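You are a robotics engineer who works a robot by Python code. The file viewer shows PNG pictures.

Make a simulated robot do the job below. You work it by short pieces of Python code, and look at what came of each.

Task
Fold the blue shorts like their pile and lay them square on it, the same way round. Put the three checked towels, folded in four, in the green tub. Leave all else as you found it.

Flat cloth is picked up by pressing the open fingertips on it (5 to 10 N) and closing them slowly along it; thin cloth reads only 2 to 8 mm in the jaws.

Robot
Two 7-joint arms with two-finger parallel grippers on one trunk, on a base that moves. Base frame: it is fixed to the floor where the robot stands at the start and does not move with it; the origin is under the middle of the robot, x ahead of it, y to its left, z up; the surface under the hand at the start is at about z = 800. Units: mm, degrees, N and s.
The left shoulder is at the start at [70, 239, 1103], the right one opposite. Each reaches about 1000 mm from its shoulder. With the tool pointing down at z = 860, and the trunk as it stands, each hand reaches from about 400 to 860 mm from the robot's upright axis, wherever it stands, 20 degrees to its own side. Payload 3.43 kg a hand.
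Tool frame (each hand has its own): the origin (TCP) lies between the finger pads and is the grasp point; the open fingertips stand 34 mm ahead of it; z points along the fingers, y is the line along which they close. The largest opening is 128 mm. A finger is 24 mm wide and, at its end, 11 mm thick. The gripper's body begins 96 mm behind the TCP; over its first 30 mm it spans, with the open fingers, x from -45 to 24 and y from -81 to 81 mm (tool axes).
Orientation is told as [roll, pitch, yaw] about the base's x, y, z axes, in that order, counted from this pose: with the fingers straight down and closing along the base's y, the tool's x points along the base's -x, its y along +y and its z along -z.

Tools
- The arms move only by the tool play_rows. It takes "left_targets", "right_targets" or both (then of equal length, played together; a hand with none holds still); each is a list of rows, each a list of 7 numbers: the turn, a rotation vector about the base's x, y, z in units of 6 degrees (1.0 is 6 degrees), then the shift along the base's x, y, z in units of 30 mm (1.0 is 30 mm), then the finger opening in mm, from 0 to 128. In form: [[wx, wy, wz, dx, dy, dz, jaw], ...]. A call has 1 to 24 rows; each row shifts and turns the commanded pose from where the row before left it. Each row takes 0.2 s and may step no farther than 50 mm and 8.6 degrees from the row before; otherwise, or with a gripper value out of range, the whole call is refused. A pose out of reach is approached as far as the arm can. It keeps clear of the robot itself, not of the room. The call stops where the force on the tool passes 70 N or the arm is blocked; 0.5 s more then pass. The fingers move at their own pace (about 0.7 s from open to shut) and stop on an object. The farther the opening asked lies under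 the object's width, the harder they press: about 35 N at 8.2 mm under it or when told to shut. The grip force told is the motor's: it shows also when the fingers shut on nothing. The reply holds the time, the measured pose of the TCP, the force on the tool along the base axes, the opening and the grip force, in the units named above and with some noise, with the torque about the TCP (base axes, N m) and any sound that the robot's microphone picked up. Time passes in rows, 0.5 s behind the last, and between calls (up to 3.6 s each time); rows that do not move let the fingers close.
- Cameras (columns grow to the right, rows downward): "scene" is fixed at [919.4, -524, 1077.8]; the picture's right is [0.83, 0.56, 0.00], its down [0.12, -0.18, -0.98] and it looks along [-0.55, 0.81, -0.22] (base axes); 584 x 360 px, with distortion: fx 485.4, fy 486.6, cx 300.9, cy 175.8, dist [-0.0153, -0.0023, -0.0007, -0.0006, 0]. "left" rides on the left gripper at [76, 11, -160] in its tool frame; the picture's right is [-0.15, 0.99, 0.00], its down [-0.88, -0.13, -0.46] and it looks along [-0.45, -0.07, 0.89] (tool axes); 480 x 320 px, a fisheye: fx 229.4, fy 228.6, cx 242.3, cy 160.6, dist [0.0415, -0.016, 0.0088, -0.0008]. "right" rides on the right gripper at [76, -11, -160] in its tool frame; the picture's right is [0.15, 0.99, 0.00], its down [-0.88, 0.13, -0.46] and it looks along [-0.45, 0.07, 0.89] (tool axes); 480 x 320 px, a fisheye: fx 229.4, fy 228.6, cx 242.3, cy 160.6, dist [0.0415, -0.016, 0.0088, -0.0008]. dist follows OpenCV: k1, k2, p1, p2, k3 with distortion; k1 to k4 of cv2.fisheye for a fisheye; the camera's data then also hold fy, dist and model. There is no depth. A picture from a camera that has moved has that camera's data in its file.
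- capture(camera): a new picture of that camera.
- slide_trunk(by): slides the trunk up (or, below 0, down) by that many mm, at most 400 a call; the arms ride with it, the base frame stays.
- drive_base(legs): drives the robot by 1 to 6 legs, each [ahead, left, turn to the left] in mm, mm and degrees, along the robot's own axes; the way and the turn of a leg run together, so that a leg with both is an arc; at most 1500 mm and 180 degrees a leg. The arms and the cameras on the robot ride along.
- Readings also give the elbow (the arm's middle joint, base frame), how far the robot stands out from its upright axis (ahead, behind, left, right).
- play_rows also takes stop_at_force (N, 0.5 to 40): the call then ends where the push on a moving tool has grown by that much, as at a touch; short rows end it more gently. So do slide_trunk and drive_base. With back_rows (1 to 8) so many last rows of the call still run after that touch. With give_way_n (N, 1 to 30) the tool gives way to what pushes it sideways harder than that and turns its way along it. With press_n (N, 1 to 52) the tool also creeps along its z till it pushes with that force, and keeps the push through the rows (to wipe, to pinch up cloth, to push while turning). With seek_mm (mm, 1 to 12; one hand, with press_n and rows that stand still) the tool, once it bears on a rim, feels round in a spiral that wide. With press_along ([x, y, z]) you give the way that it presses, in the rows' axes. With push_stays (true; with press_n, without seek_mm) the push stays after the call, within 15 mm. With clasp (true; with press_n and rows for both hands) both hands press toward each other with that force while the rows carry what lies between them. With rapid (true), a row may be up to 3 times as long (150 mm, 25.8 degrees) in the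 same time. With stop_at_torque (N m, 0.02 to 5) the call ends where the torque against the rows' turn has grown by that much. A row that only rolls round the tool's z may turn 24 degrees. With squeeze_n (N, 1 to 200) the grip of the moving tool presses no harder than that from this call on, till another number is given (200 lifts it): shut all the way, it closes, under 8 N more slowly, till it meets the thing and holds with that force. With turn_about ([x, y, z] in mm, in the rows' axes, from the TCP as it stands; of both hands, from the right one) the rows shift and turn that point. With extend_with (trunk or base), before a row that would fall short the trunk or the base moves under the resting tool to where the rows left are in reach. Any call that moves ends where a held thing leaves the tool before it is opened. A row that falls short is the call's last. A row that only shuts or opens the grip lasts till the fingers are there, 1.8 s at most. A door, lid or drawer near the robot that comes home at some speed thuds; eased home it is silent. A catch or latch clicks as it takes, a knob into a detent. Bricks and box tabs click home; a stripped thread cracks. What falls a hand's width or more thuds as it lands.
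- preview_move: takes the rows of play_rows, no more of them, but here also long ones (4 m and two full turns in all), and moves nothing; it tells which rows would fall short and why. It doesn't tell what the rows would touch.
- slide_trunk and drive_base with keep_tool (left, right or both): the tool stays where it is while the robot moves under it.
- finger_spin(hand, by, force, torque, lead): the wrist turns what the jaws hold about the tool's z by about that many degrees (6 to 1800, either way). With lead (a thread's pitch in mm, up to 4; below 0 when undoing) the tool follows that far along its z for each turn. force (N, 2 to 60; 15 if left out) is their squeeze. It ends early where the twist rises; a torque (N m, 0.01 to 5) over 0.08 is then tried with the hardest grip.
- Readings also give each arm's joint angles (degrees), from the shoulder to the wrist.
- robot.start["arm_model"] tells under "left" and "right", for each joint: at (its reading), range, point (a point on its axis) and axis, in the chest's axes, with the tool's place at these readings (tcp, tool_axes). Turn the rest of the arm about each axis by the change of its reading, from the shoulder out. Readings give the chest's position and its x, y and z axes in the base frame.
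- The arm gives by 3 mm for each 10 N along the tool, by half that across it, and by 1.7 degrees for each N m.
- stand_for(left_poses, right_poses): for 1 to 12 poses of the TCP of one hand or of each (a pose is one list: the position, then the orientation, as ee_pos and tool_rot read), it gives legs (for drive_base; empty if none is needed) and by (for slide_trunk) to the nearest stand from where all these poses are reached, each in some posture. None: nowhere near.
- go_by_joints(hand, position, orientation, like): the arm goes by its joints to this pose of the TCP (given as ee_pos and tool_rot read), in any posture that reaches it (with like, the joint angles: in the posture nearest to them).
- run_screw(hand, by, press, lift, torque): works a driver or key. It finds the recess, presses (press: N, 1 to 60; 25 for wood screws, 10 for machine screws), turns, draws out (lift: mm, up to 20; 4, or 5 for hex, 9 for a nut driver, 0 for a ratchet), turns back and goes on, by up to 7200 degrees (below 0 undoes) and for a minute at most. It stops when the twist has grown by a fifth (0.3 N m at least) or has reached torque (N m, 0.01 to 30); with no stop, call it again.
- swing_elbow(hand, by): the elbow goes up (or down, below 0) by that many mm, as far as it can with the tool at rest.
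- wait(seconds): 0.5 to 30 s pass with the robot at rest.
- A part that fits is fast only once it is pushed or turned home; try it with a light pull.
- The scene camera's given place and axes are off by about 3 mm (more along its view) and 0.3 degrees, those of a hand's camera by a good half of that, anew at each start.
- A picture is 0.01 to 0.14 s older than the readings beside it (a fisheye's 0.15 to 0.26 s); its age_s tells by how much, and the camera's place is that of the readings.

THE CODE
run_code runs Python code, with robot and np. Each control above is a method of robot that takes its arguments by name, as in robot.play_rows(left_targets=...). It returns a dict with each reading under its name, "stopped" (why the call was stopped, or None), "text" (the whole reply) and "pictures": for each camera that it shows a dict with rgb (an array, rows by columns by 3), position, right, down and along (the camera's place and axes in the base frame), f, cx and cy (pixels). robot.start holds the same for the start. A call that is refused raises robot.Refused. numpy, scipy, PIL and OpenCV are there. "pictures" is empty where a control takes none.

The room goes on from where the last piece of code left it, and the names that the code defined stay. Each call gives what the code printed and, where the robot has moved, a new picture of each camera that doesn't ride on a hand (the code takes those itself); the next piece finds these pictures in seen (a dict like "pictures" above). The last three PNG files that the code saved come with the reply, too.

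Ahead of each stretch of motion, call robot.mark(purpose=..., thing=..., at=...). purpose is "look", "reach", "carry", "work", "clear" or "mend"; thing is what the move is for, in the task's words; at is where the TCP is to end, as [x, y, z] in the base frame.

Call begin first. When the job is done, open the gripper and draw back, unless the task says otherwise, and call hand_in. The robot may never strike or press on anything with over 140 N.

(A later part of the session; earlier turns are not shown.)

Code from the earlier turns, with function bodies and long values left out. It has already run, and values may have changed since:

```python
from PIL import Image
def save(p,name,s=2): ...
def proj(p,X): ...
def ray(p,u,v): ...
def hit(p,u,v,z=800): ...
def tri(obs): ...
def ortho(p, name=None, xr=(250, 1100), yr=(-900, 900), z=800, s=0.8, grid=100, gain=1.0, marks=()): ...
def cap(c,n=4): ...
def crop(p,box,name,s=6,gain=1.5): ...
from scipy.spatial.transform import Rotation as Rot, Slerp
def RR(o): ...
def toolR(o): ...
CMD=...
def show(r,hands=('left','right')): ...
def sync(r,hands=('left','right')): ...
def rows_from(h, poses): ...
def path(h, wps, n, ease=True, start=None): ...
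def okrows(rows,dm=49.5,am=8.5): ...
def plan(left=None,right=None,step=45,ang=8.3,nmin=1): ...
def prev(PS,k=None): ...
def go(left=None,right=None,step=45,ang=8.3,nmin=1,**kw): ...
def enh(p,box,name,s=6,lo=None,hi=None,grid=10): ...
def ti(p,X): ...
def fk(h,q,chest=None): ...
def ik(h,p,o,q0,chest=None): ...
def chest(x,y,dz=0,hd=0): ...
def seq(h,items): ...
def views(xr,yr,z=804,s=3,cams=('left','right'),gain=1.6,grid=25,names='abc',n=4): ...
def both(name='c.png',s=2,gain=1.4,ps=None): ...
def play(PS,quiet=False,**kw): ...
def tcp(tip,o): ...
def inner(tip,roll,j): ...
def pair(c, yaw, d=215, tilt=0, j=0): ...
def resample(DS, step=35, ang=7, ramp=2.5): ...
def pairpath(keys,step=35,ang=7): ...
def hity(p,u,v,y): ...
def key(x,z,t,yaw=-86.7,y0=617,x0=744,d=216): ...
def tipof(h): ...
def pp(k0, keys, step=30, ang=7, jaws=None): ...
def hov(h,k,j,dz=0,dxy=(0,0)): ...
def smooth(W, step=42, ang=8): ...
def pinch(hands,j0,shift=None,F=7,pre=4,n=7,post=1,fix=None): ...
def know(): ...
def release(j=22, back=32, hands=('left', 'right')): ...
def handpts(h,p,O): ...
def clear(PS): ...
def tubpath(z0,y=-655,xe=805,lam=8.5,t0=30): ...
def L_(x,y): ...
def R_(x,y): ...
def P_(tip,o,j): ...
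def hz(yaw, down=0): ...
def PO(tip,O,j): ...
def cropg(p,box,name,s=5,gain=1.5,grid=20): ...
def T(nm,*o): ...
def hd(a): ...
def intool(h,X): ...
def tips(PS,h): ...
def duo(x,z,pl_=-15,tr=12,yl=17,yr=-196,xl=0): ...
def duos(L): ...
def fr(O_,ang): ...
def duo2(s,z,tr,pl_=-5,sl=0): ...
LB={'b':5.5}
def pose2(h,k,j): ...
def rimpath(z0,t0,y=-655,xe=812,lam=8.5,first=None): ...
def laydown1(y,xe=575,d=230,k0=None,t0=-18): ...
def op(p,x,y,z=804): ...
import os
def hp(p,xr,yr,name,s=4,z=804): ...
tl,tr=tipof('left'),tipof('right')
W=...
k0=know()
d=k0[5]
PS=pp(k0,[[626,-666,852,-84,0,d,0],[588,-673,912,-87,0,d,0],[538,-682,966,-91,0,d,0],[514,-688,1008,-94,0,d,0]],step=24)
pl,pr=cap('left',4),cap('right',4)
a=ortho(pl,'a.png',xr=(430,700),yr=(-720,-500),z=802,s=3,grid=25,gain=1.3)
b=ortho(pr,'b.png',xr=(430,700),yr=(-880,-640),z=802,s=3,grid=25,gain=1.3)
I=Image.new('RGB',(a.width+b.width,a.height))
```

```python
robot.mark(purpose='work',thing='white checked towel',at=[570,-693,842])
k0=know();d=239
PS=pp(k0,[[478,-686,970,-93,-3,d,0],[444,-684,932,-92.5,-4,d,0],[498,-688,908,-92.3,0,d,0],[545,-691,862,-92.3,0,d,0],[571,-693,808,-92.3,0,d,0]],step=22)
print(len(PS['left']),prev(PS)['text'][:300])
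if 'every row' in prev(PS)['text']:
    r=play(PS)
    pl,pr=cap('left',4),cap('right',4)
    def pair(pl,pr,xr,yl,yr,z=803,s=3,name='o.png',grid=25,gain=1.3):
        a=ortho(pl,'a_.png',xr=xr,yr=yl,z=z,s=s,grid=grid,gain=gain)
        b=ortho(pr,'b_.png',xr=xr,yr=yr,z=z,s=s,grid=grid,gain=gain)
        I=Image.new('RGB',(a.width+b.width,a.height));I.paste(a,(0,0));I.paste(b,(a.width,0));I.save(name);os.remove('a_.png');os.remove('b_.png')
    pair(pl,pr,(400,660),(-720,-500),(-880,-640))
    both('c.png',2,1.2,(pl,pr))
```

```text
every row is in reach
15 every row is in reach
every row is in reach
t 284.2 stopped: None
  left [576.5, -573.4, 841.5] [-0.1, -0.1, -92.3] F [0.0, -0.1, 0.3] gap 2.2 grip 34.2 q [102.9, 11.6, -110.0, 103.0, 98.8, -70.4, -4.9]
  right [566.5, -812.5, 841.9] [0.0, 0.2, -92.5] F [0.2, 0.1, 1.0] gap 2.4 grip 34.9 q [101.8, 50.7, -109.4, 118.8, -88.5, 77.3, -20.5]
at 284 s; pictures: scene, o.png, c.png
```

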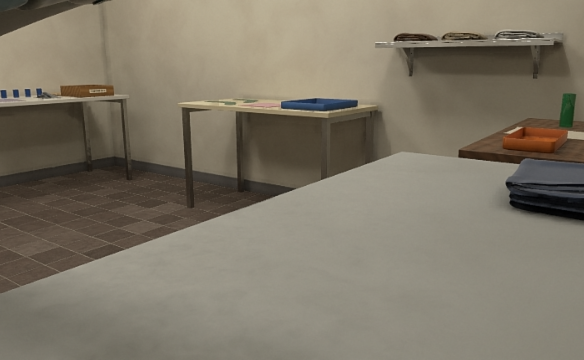

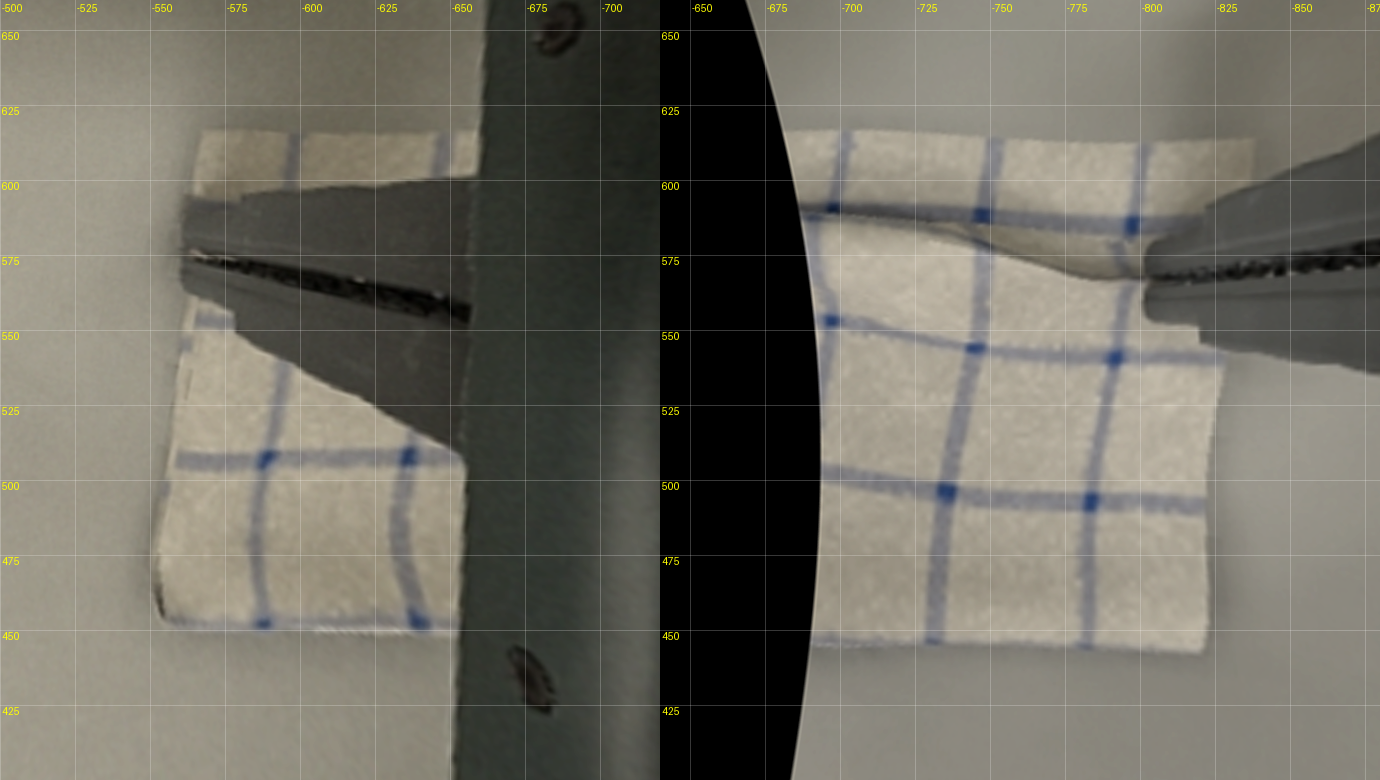

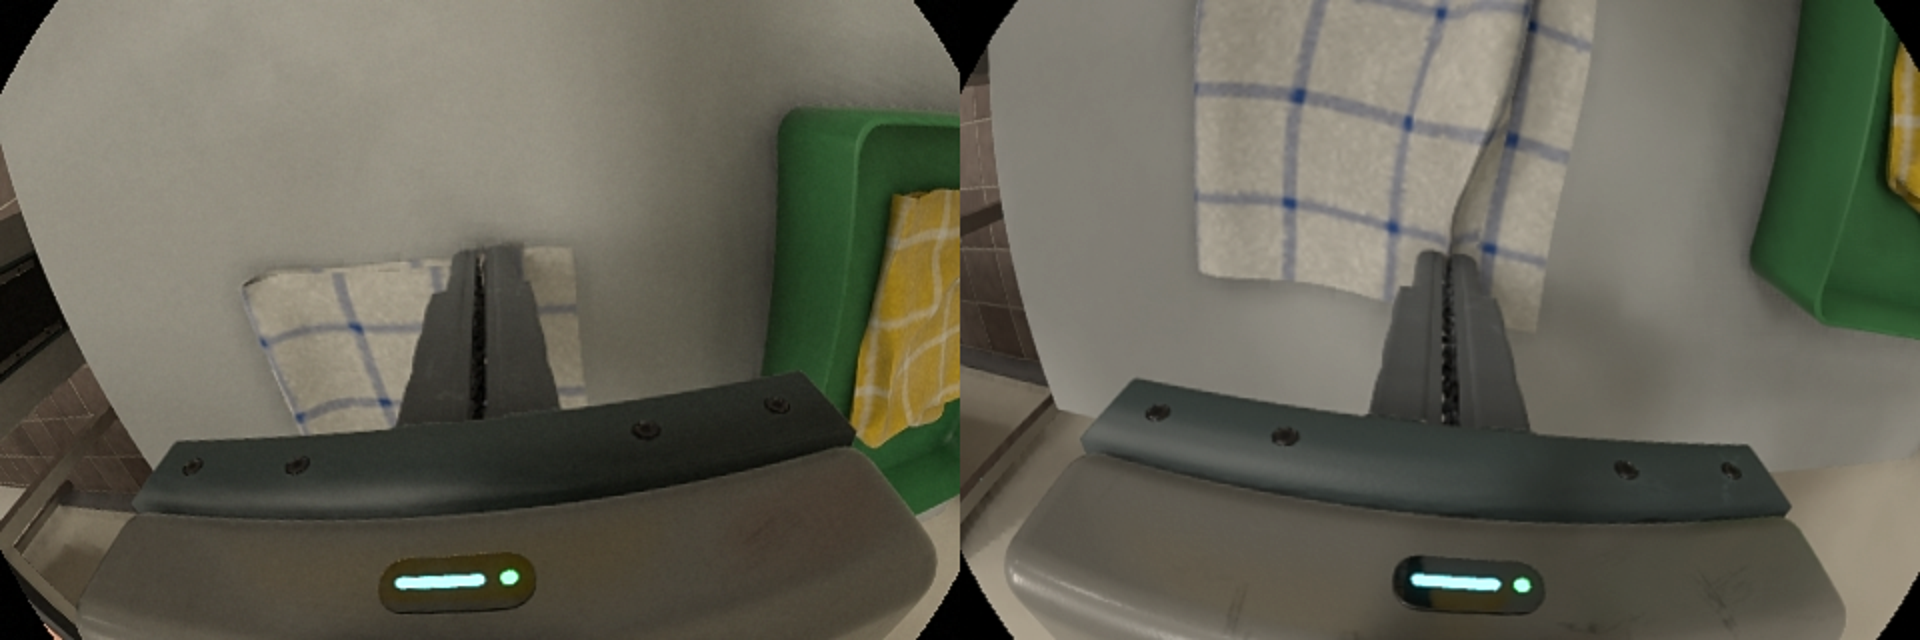

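```python
robot.mark(purpose='work',thing='white checked towel',at=[587,-693,840])
def unpinch(hands,j1,shift,F=4,pre=3,n=6):
    A={}
    for h in hands:
        s=np.array(shift[h],float)
        rows=[[0,0,0,0,0,0,0]]*pre
        for i in range(n): rows.append([0,0,0,*(s/n/30).tolist(),float(j1*(i+1)/n)])
        A[h+'_targets']=rows;CMD[h]['j']=float(j1)
    r=robot.play_rows(**A,press_n=F);sync(r);show(r,hands);return r
u=hd(-2.3)
r=unpinch(['left','right'],36,{'left':u*13,'right':u*17},F=4)
pl,pr=cap('left',4),cap('right',4)
pair(pl,pr,(400,660),(-720,-500),(-880,-640))
both('c.png',2,1.2,(pl,pr))
```

```text
t 286.6 stopped: None
  left [588.4, -574.1, 836.6] [0.2, -0.2, -92.3] F [-1.1, 0.7, 4.6] gap 35.5 grip 0.1 q [101.9, 11.3, -110.0, 100.6, 98.5, -70.5, -6.7]
  right [582.7, -812.4, 836.7] [-0.1, 0.1, -92.5] F [-1.2, 0.5, 4.6] gap 35.8 grip 0.1 q [100.7, 49.4, -109.2, 115.4, -88.4, 77.1, -22.6]
at 287 s; pictures: scene, o.png, c.png
```

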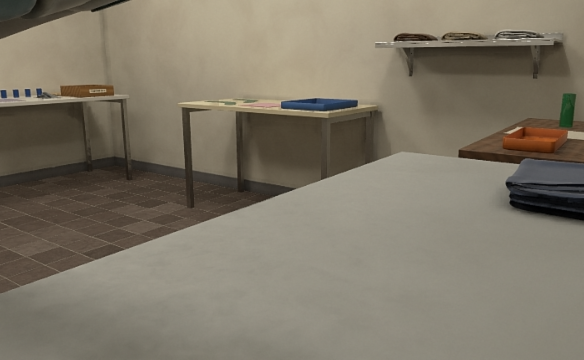

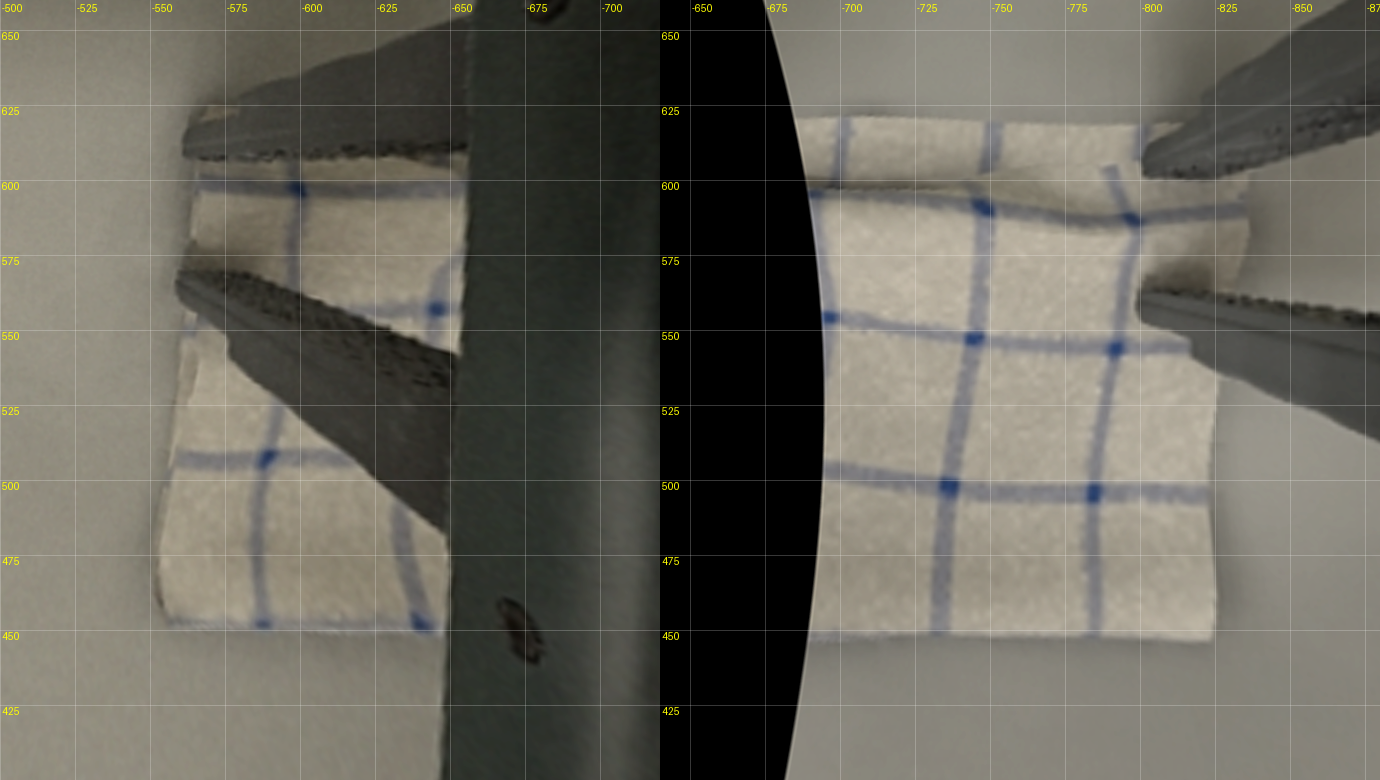

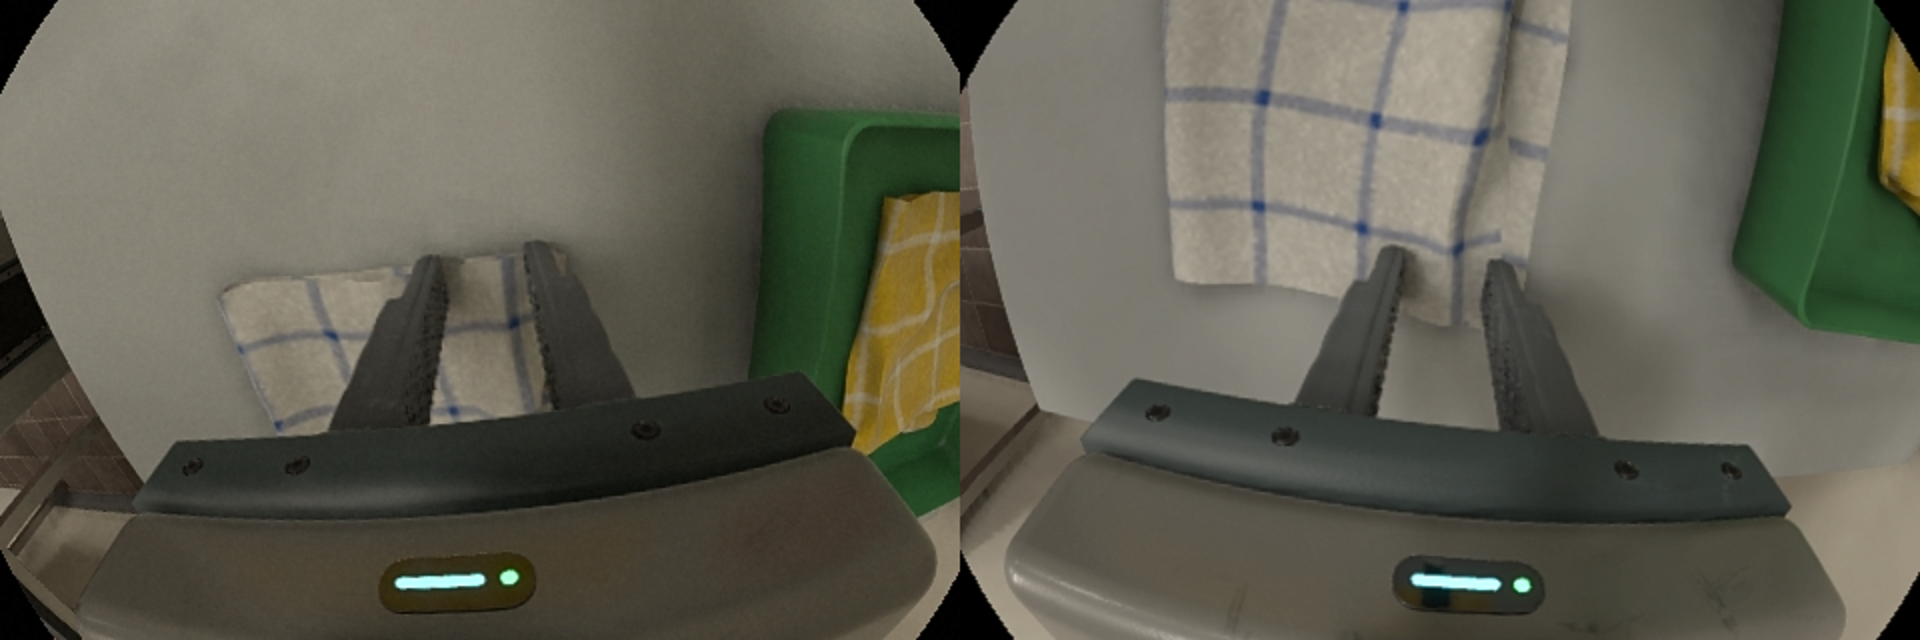

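```python
robot.mark(purpose='reach',thing='white checked towel',at=[526,-692,843])
for h in('left','right'): CMD[h]['p']=CMD[h]['p']-[0,0,1.5]
LB['b']=-5.5
k2=[526,-691.5,809,-4,0,118,8.5]
tl,tr=tipof('left'),tipof('right')
W={'left':[P_(tl+[0,0,18],[0,0,-92],38),P_([545,-590,858],[0,0,-72],48),PO([480,-645,865],Rot.from_euler('z',-32,degrees=True)*Rot.from_euler('y',-9,degrees=True),60),hov('left',k2,64,dz=30)],
   'right':[P_(tr+[0,0,18],[0,0,-92],38),P_([592,-800,858],[0,0,-72],48),PO([600,-745,865],Rot.from_euler('z',-32,degrees=True)*Rot.from_euler('y',2,degrees=True),60),hov('right',k2,64,dz=30)]}
PS=smooth(W,step=35)
print(len(PS['left']),clear(PS),prev(PS)['text'][:300])
```

```text
hand clearance [87, 84, 75, 66, 63, 58, 53, 48, 45, 40, 34, 28, 23, 22]
every row is in reach
14 None every row is in reach
at 287 s; pictures: scene
```

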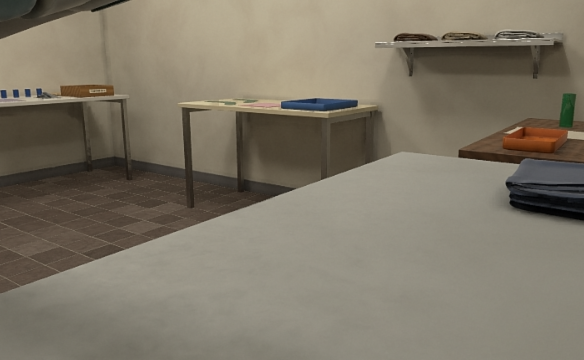

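```python
r=play(PS)
pl,pr=cap('left',4),cap('right',4)
pair(pl,pr,(400,660),(-860,-530),(-860,-530),s=2.6)
both('c.png',2,1.2,(pl,pr))
print(tipof('left'),tipof('right'))
```

```text
t 290.0 stopped: None
  left [459.6, -686.2, 871.9] [-0.3, -13.7, -3.9] F [0.2, 1.2, 0.2] gap 63.5 grip 0.0 q [115.5, -8.3, -110.7, 115.7, 90.3, -63.8, 117.8]
  right [586.9, -695.7, 872.1] [0.1, 3.0, -4.1] F [1.3, -0.5, -0.5] gap 62.1 grip 0.0 q [99.6, 35.0, -101.7, 110.8, -82.0, 82.0, -101.4]
[ 467.62163123 -686.92529593  838.86778272] [ 585.12937686 -695.51358673  838.14664753]
at 290 s; pictures: scene, o.png, c.png
```

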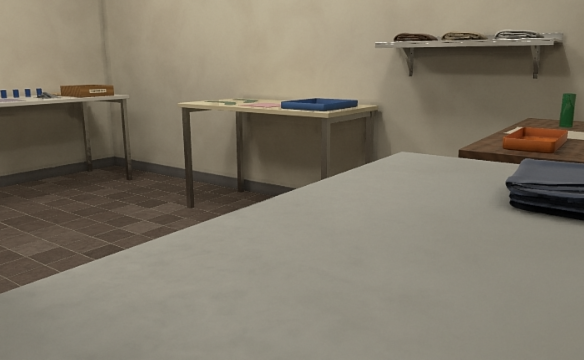

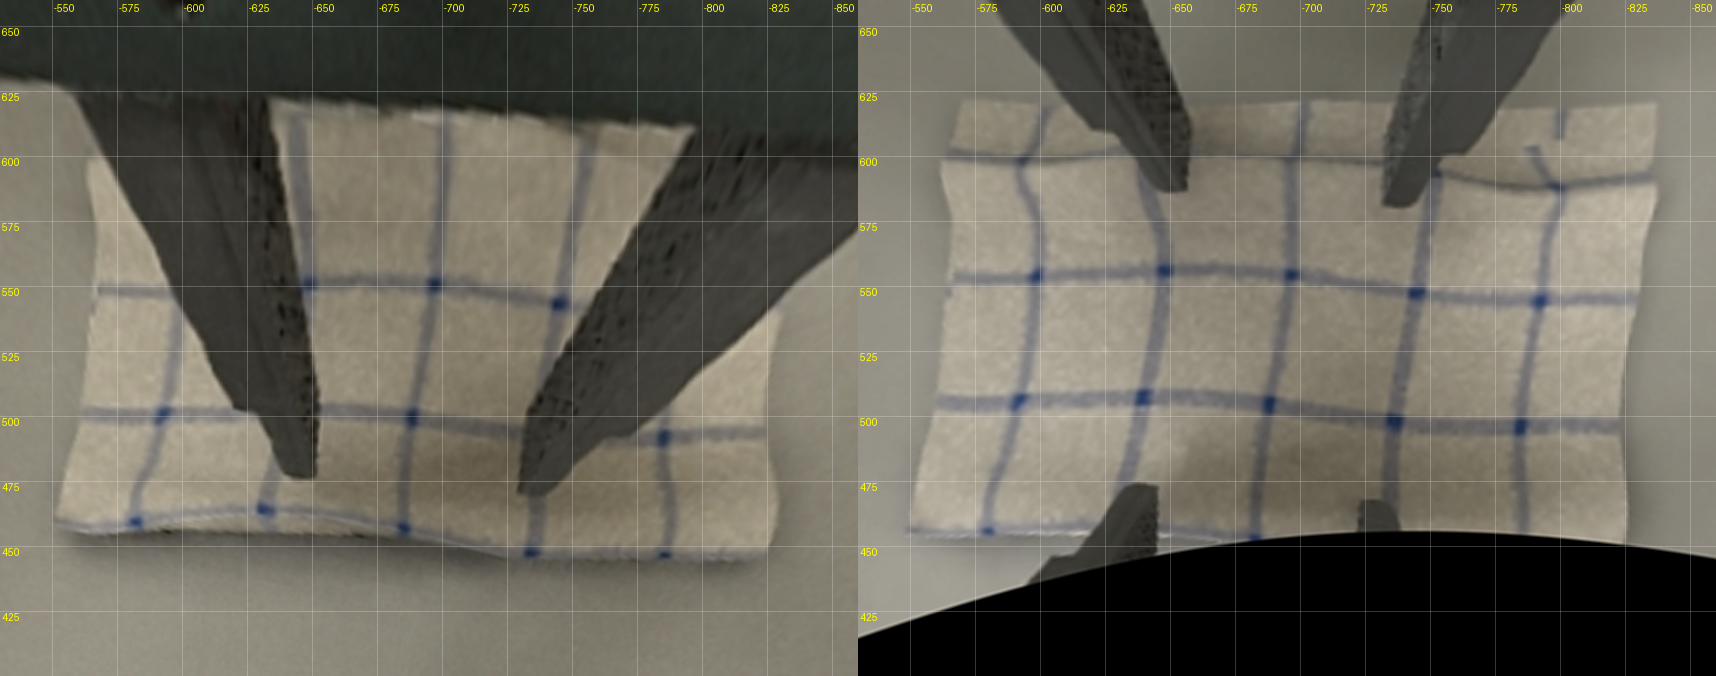

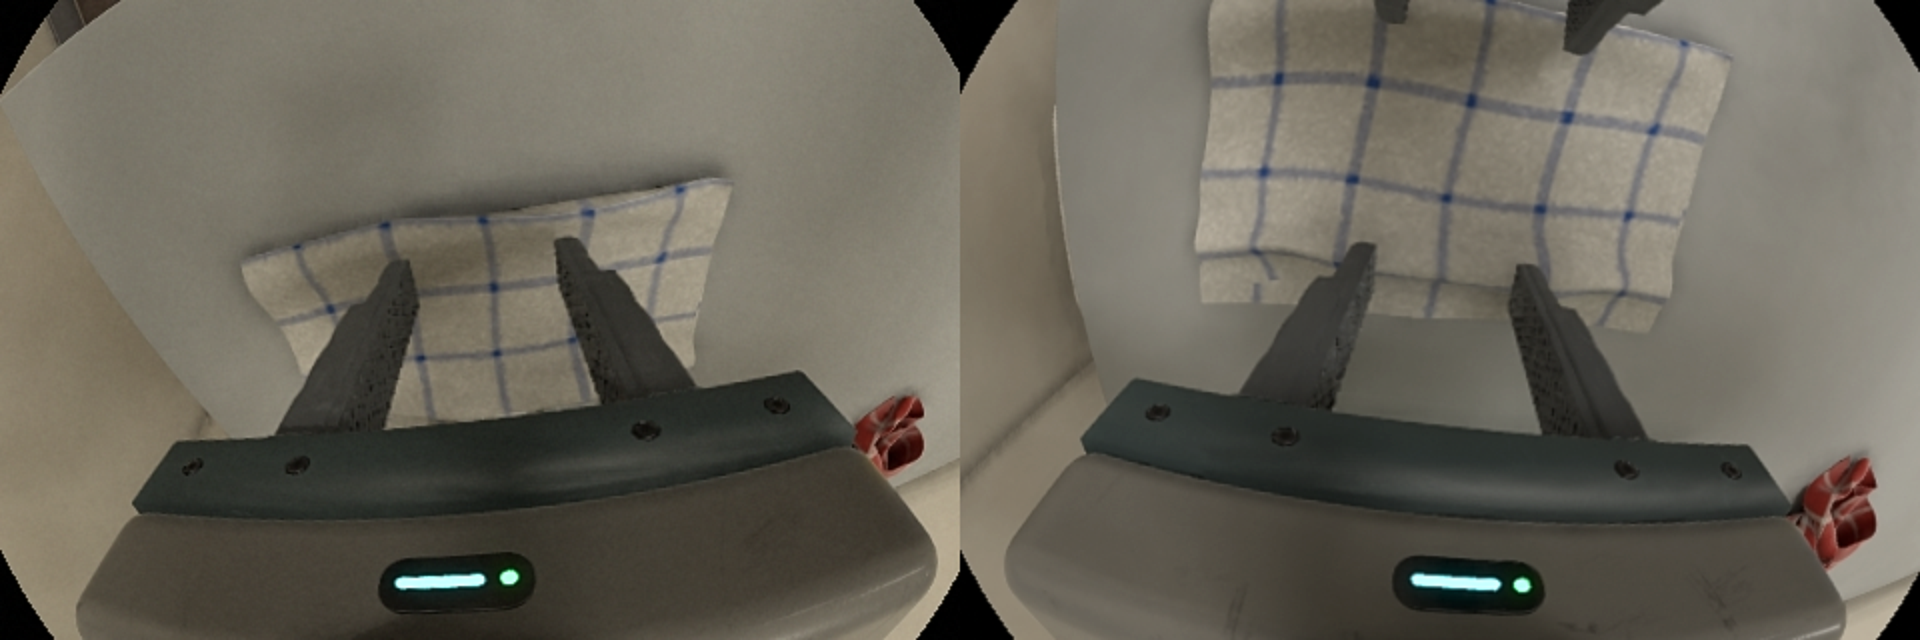

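```python
robot.mark(purpose='reach',thing='white checked towel',at=[526,-692,843])
k2=[526.5,-691.5,809,-6,0,118,8.5]
PS=smooth({h:[pose2(h,k2,64)] for h in('left','right')},step=12)
print(clear(PS))
r=play(PS)
r=pinch(['left','right'],64,F=10,pre=4,n=11)
pl,pr=cap('left',4),cap('right',4)
both('c.png',2,1.2,(pl,pr))
```

```text
hand clearance [21, 21, 21, 22, 22]
None
t 291.4 stopped: None
  left [459.7, -685.3, 842.4] [0.6, -14.2, -6.4] F [-0.1, 0.9, 0.2] gap 63.5 grip 0.2 q [113.5, -9.9, -114.0, 115.8, 86.4, -62.2, 118.3]
  right [587.3, -698.4, 842.9] [0.2, 3.2, -5.8] F [0.7, 0.4, 0.3] gap 62.1 grip 0.1 q [96.9, 35.2, -102.9, 110.6, -84.8, 80.1, -99.9]
t 294.9 stopped: None
  left [461.1, -685.6, 837.4] [0.3, -14.0, -6.3] F [-1.0, 0.0, 9.5] gap 3.8 grip 34.5 q [112.7, -9.8, -114.4, 115.3, 85.8, -62.0, 118.1]
  right [586.8, -698.3, 837.6] [0.1, 2.7, -5.8] F [1.3, -0.1, 10.5] gap 5.0 grip 22.1 q [96.3, 35.2, -103.0, 110.8, -85.9, 79.7, -99.6]
at 295 s; pictures: scene, c.png
```

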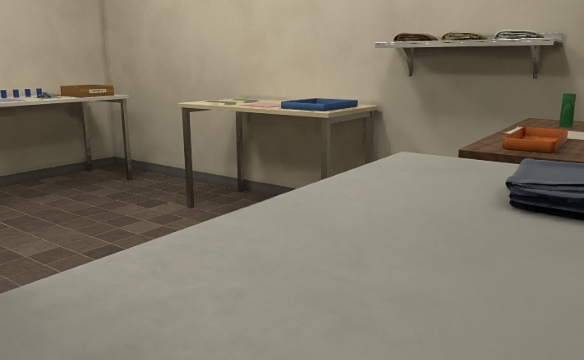

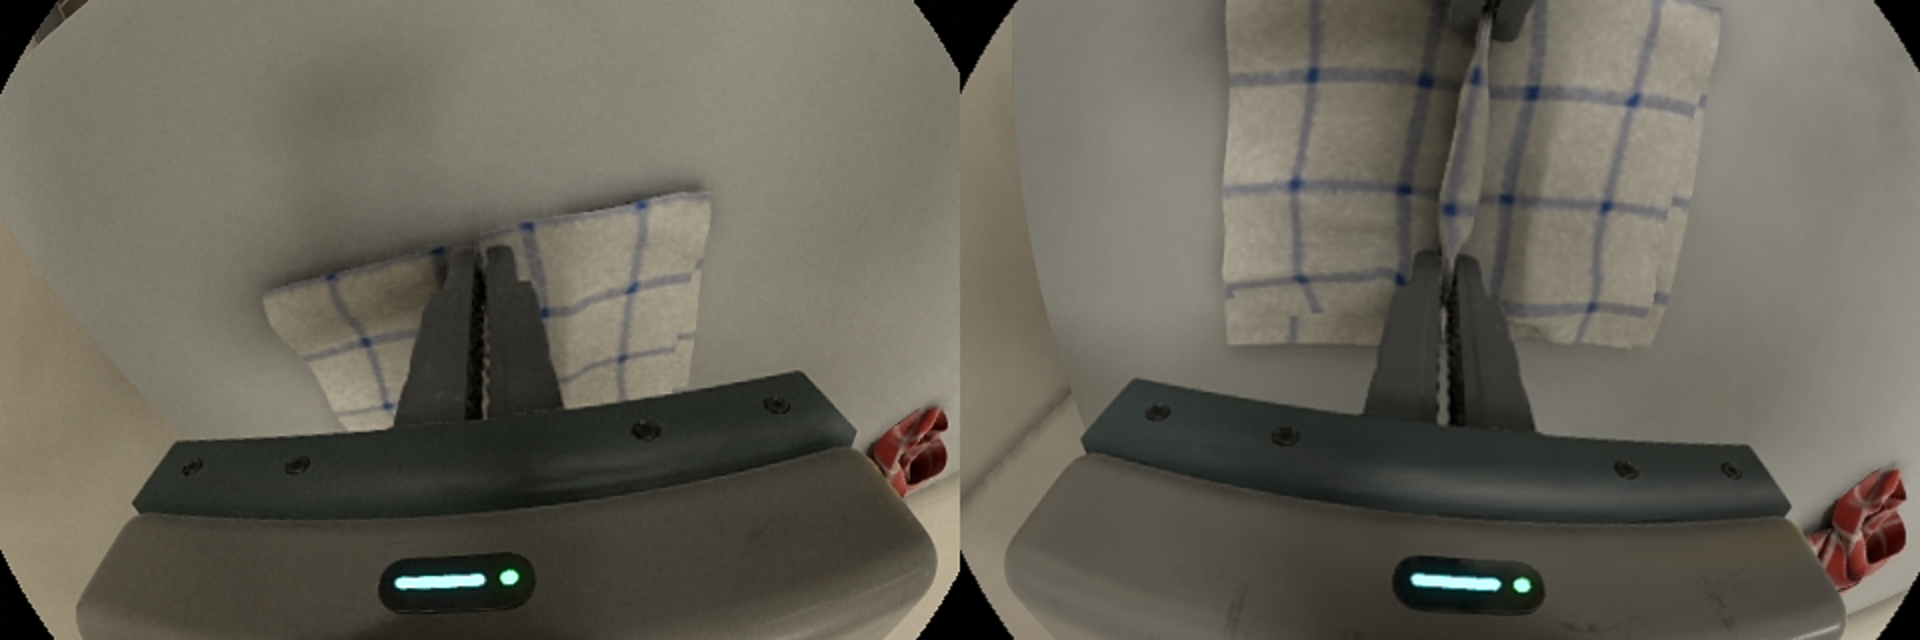

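```python
robot.mark(purpose='carry',thing='white checked towel',at=[640,-660,1030])
for h in('left','right'): CMD[h]['p']=CMD[h]['p']-[0,0,3.5]
k0=know();k0[6]=8.5;d=k0[5];print(np.round(k0,1))
PS=pp(k0,[[k0[0],k0[1],900,k0[3],0,d,8.5],[k0[0]+8,k0[1]+3,965,-25,6,d,8.5],[640,-660,1005,-90,36,d,8.5]])
print(len(PS['left']),clear(PS),prev(PS)['text'][:300])
```

```text
[ 527.3 -692.2  800.5   -5.8    0.   116.5    8.5]
hand clearance [19, 19, 20, 20, 20, 20, 20, 20, 20, 20, 20, 20, 20, 20, 20, 20, 20, 20, 20]
every row is in reach
19 None every row is in reach
at 295 s; pictures: scene
```

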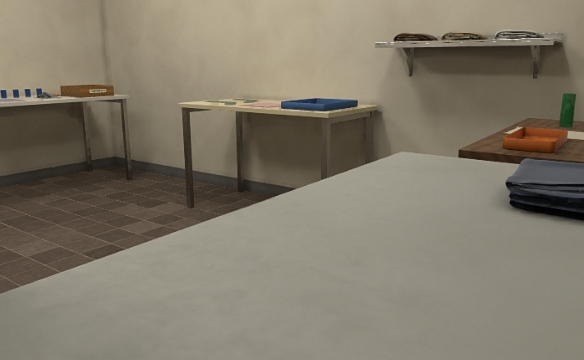

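```python
r=play(PS)
pl,pr=cap('left',4),cap('right',4)
both('c.png',2,1.2,(pl,pr))
save(cap('scene',3),'s.png',2)
```

```text
t 299.3 stopped: None
  left [621.0, -593.2, 1031.2] [36.7, -11.4, -98.4] F [-0.5, 1.2, -0.1] gap 3.5 grip 33.8 q [120.4, 18.0, -104.9, 119.1, 73.3, -64.4, 14.2]
  right [619.9, -720.4, 1031.9] [36.1, 2.8, -88.3] F [-0.3, 0.8, -0.4] gap 4.8 grip 22.1 q [115.9, 44.1, -99.2, 130.1, -106.3, 79.4, -1.7]
at 300 s; pictures: scene, c.png, s.png
```

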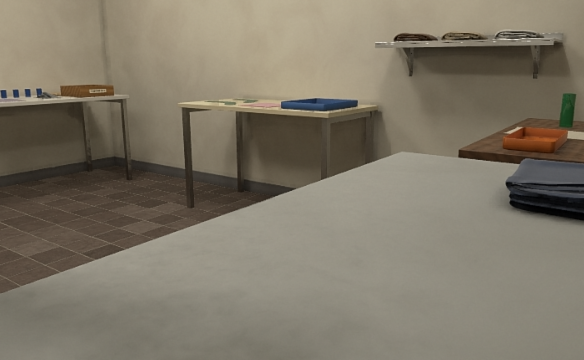

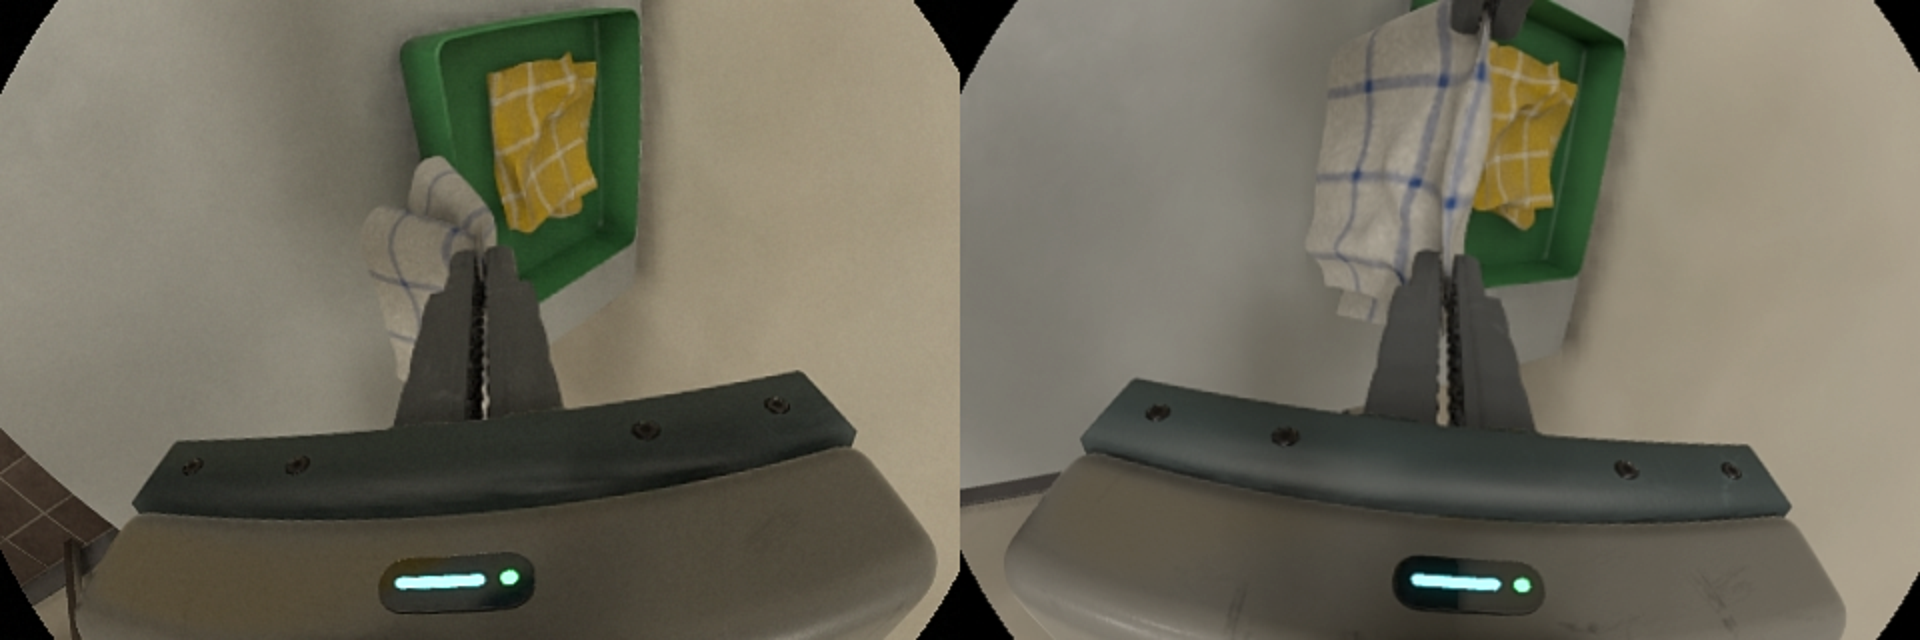

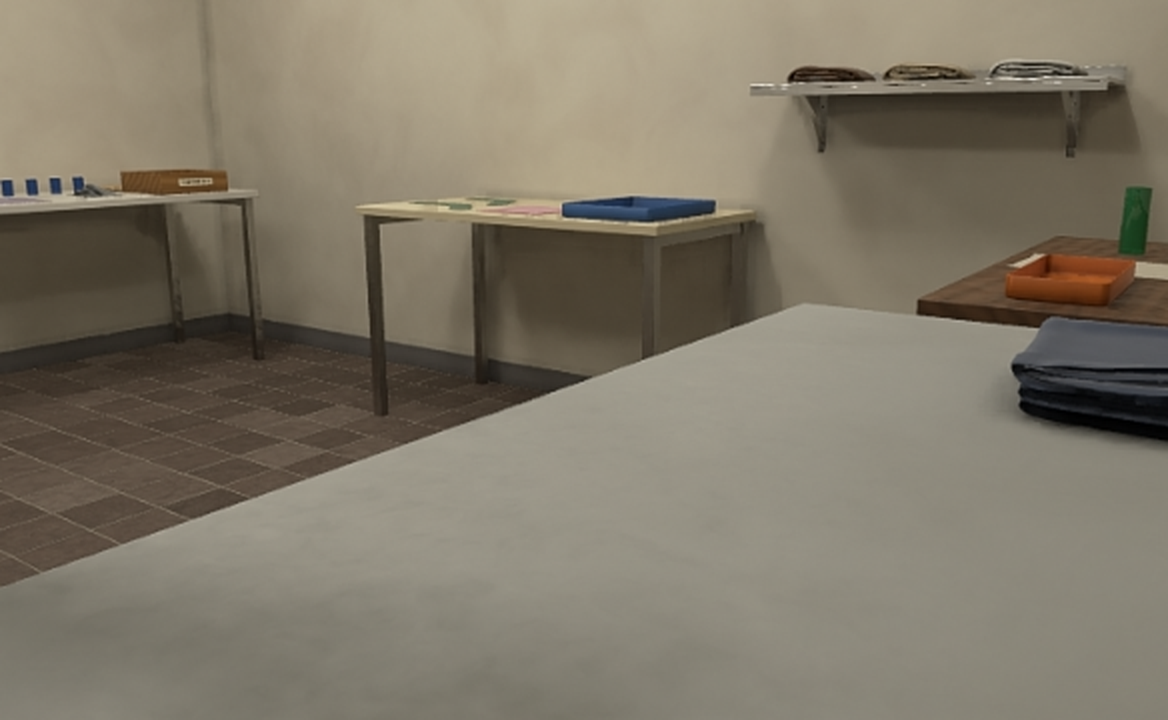

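```python
for n,(u,v) in {'near':(183,108),'far':(216,79)}.items():
    print(n,[hit(pl,u,v,z).round() for z in (890,905,920)])
print('near r',[hit(pr,(1310-960)/2,250/2,z).round() for z in (890,905,920)], [hit(pr,(1338-960)/2,315/2,z).round() for z in (890,905,920)])
print(T('nearL',(pl,183,112),(pr,(1333-960)/2,55/2)))
PS=rimpath(818,36,y=-647)
print(len(PS['left']),clear(PS),prev(PS)['text'][:300])
print(tips(PS,'right'))
```

```text
near [array([ 633., -604.,  890.]), array([ 628., -597.,  905.]), array([ 623., -590.,  920.])]
far [array([ 688., -585.,  890.]), array([ 680., -579.,  905.]), array([ 672., -573.,  920.])]
near r [array([ 620., -737.,  890.]), array([ 614., -733.,  905.]), array([ 608., -728.,  920.])] [array([ 643., -786.,  890.]), array([ 636., -779.,  905.]), array([ 628., -772.,  920.])]
nearL [ 632. -614.  879.] [2.8 2.8]
[ 631.55652148 -613.64493231  879.16544752]
hand clearance [22, 22, 22, 22, 22, 22, 21, 21, 21, 21, 21, 21, 21, 21, 21, 21, 21, 21, 21, 21, 21, 21, 21, 21, 21, 21]
every row is in reach
26 None every row is in reach
[[ 650.62351308 -717.70389003 1004.45907275]
 [ 672.00412377 -716.24225225 1004.43884161]
 [ 698.55258549 -714.52958689 1004.37922117]
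 [ 724.91401484 -712.94877725 1004.27557889]
 [ 751.09909341 -711.50492905 1004.12162009]
 [ 778.41531608 -710.14188077 1003.89892345]
 [ 804.27226896 -708.99476926 1003.6221402 ]
 [ 831.26752651 -707.95456559 1003.25659408]
 [ 858.11664054 -707.08845474 1002.8071291 ]
 [ 884.83197587 -706.40235631 1002.2664628 ]
 [ 910.16209056 -705.92170673 1001.66008984]
 [ 937.91076834 -705.59389158 1000.88240052]
 [ 964.29895344 -705.48338239 1000.02444369]
 [ 990.32932007 -705.48319814  996.26078521]
 [1011.9996821  -705.48319814  984.82860447]
 [1010.35959205 -705.48319814  958.36439564]
 [1005.51385297 -705.48319814  933.87156249]
 [ 984.77134033 -705.48319814  916.1006093 ]
 [ 962.26020005 -705.48319814  903.33277715]
 [ 938.24817596 -705.48319814  891.11760522]
 [ 913.07329859 -705.48319814  880.37925253]
 [ 889.223595   -705.48319814  867.39652661]
 [ 866.57348812 -705.48319814  851.96772052]
 [ 842.21477184 -705.48319814  841.11210921]
 [ 822.30549859 -705.48319814  835.17159954]
 [ 812.         -705.48319814  833.        ]]
at 300 s; pictures: scene
```

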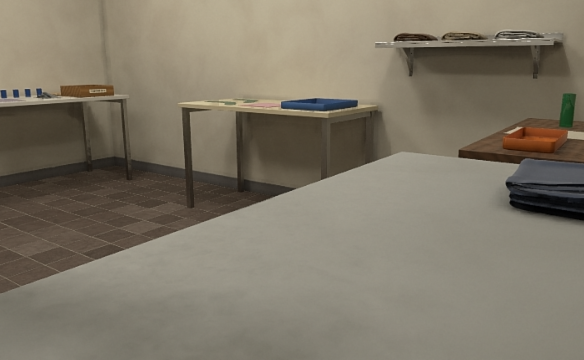

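```python
def rimpath(z0,t0,y=-655,xe=812,lam=8.5,first=None,xm=1003):
    k0=know();k0[3]=-90;k0[4]=t0;k0[6]=lam;d=k0[5]
    K=(first or [])+[[xm-45,y,1002,-90,52,d,lam],[xm,y,986,-90,55,d,lam],[xm-3,y,940,-90,55,d,lam],[956,y,902,-90,53,d,lam],[900,y,max(874,z0+45),-90,48,d,lam],[855,y,max(840,z0+30),-90,44,d,lam],[xe,y,z0+15,-90,41,d,lam]]
    return pp(k0,K,step=26,ang=6)
robot.mark(purpose='carry',thing='white checked towel',at=[790,-647,859])
PS=rimpath(818,36,y=-647)
print(len(PS['left']),prev(PS)['text'][:300])
r=play(PS)
pl,pr=cap('left',4),cap('right',4)
both('c.png',2,1.3,(pl,pr))
```

```text
every row is in reach
26 every row is in reach
t 306.5 stopped: None
  left [790.9, -579.9, 858.3] [42.0, -10.3, -99.2] F [0.4, 1.3, 0.1] gap 3.5 grip 34.0 q [98.1, 15.5, -112.5, 94.3, 50.7, -51.5, 4.4]
  right [790.0, -706.9, 858.5] [41.1, 2.1, -87.8] F [0.8, 1.0, 0.1] gap 4.8 grip 21.8 q [93.5, 35.3, -104.9, 103.7, -132.1, 62.8, -8.0]
at 309 s; pictures: scene, c.png
```

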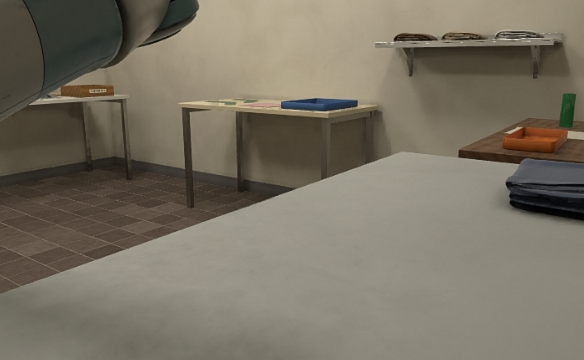

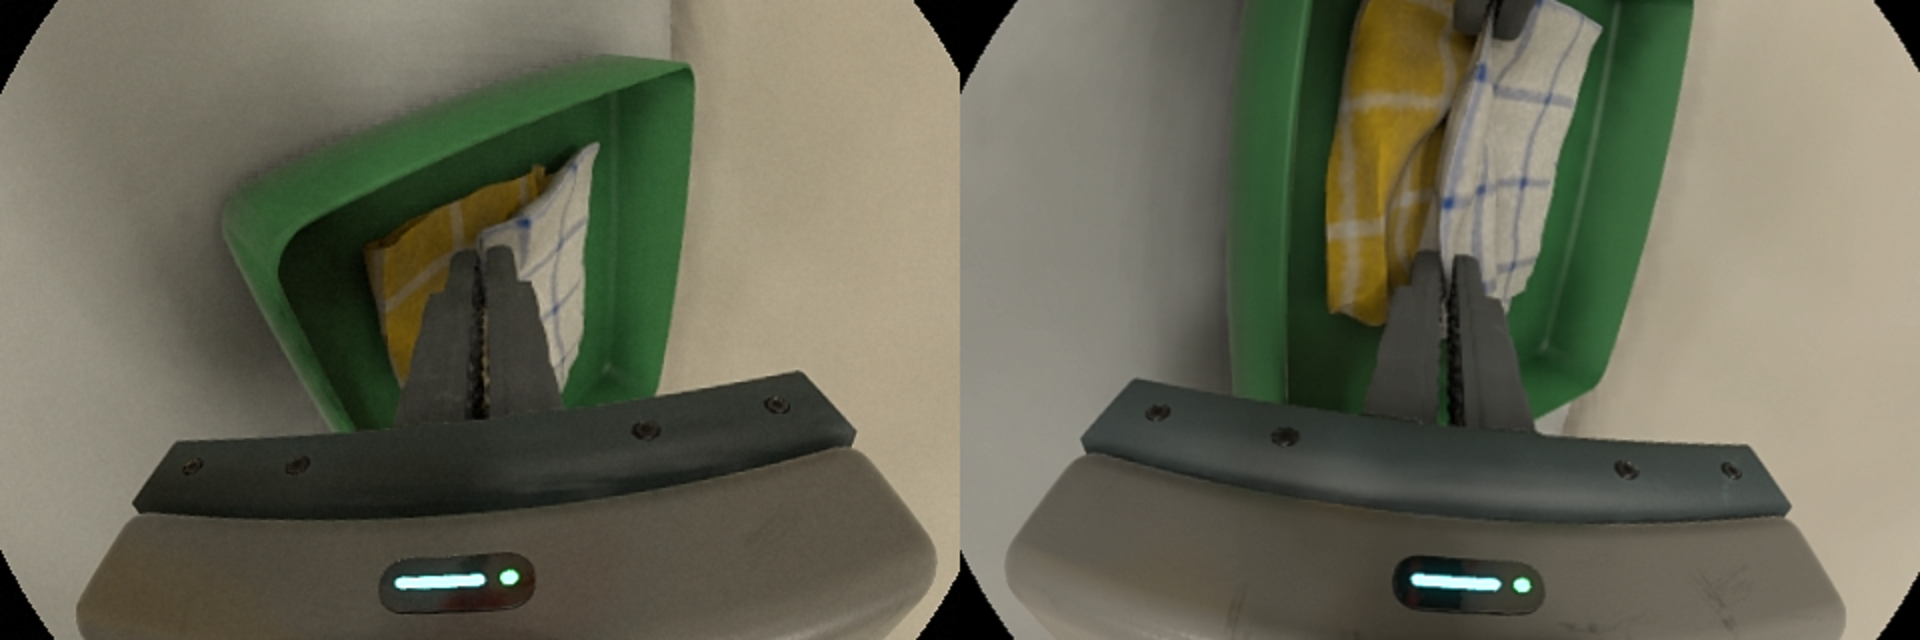

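```python
cropg(pl,(160,50,330,210),'a.png',s=6,gain=1.6)
cropg(pr,(160,0,340,190),'b.png',s=6,gain=1.6)
pair(pl,pr,(700,990),(-800,-500),(-800,-500),z=815,s=2.6,gain=1.5)
```

```text
at 309 s; pictures: a.png, b.png, o.png
```

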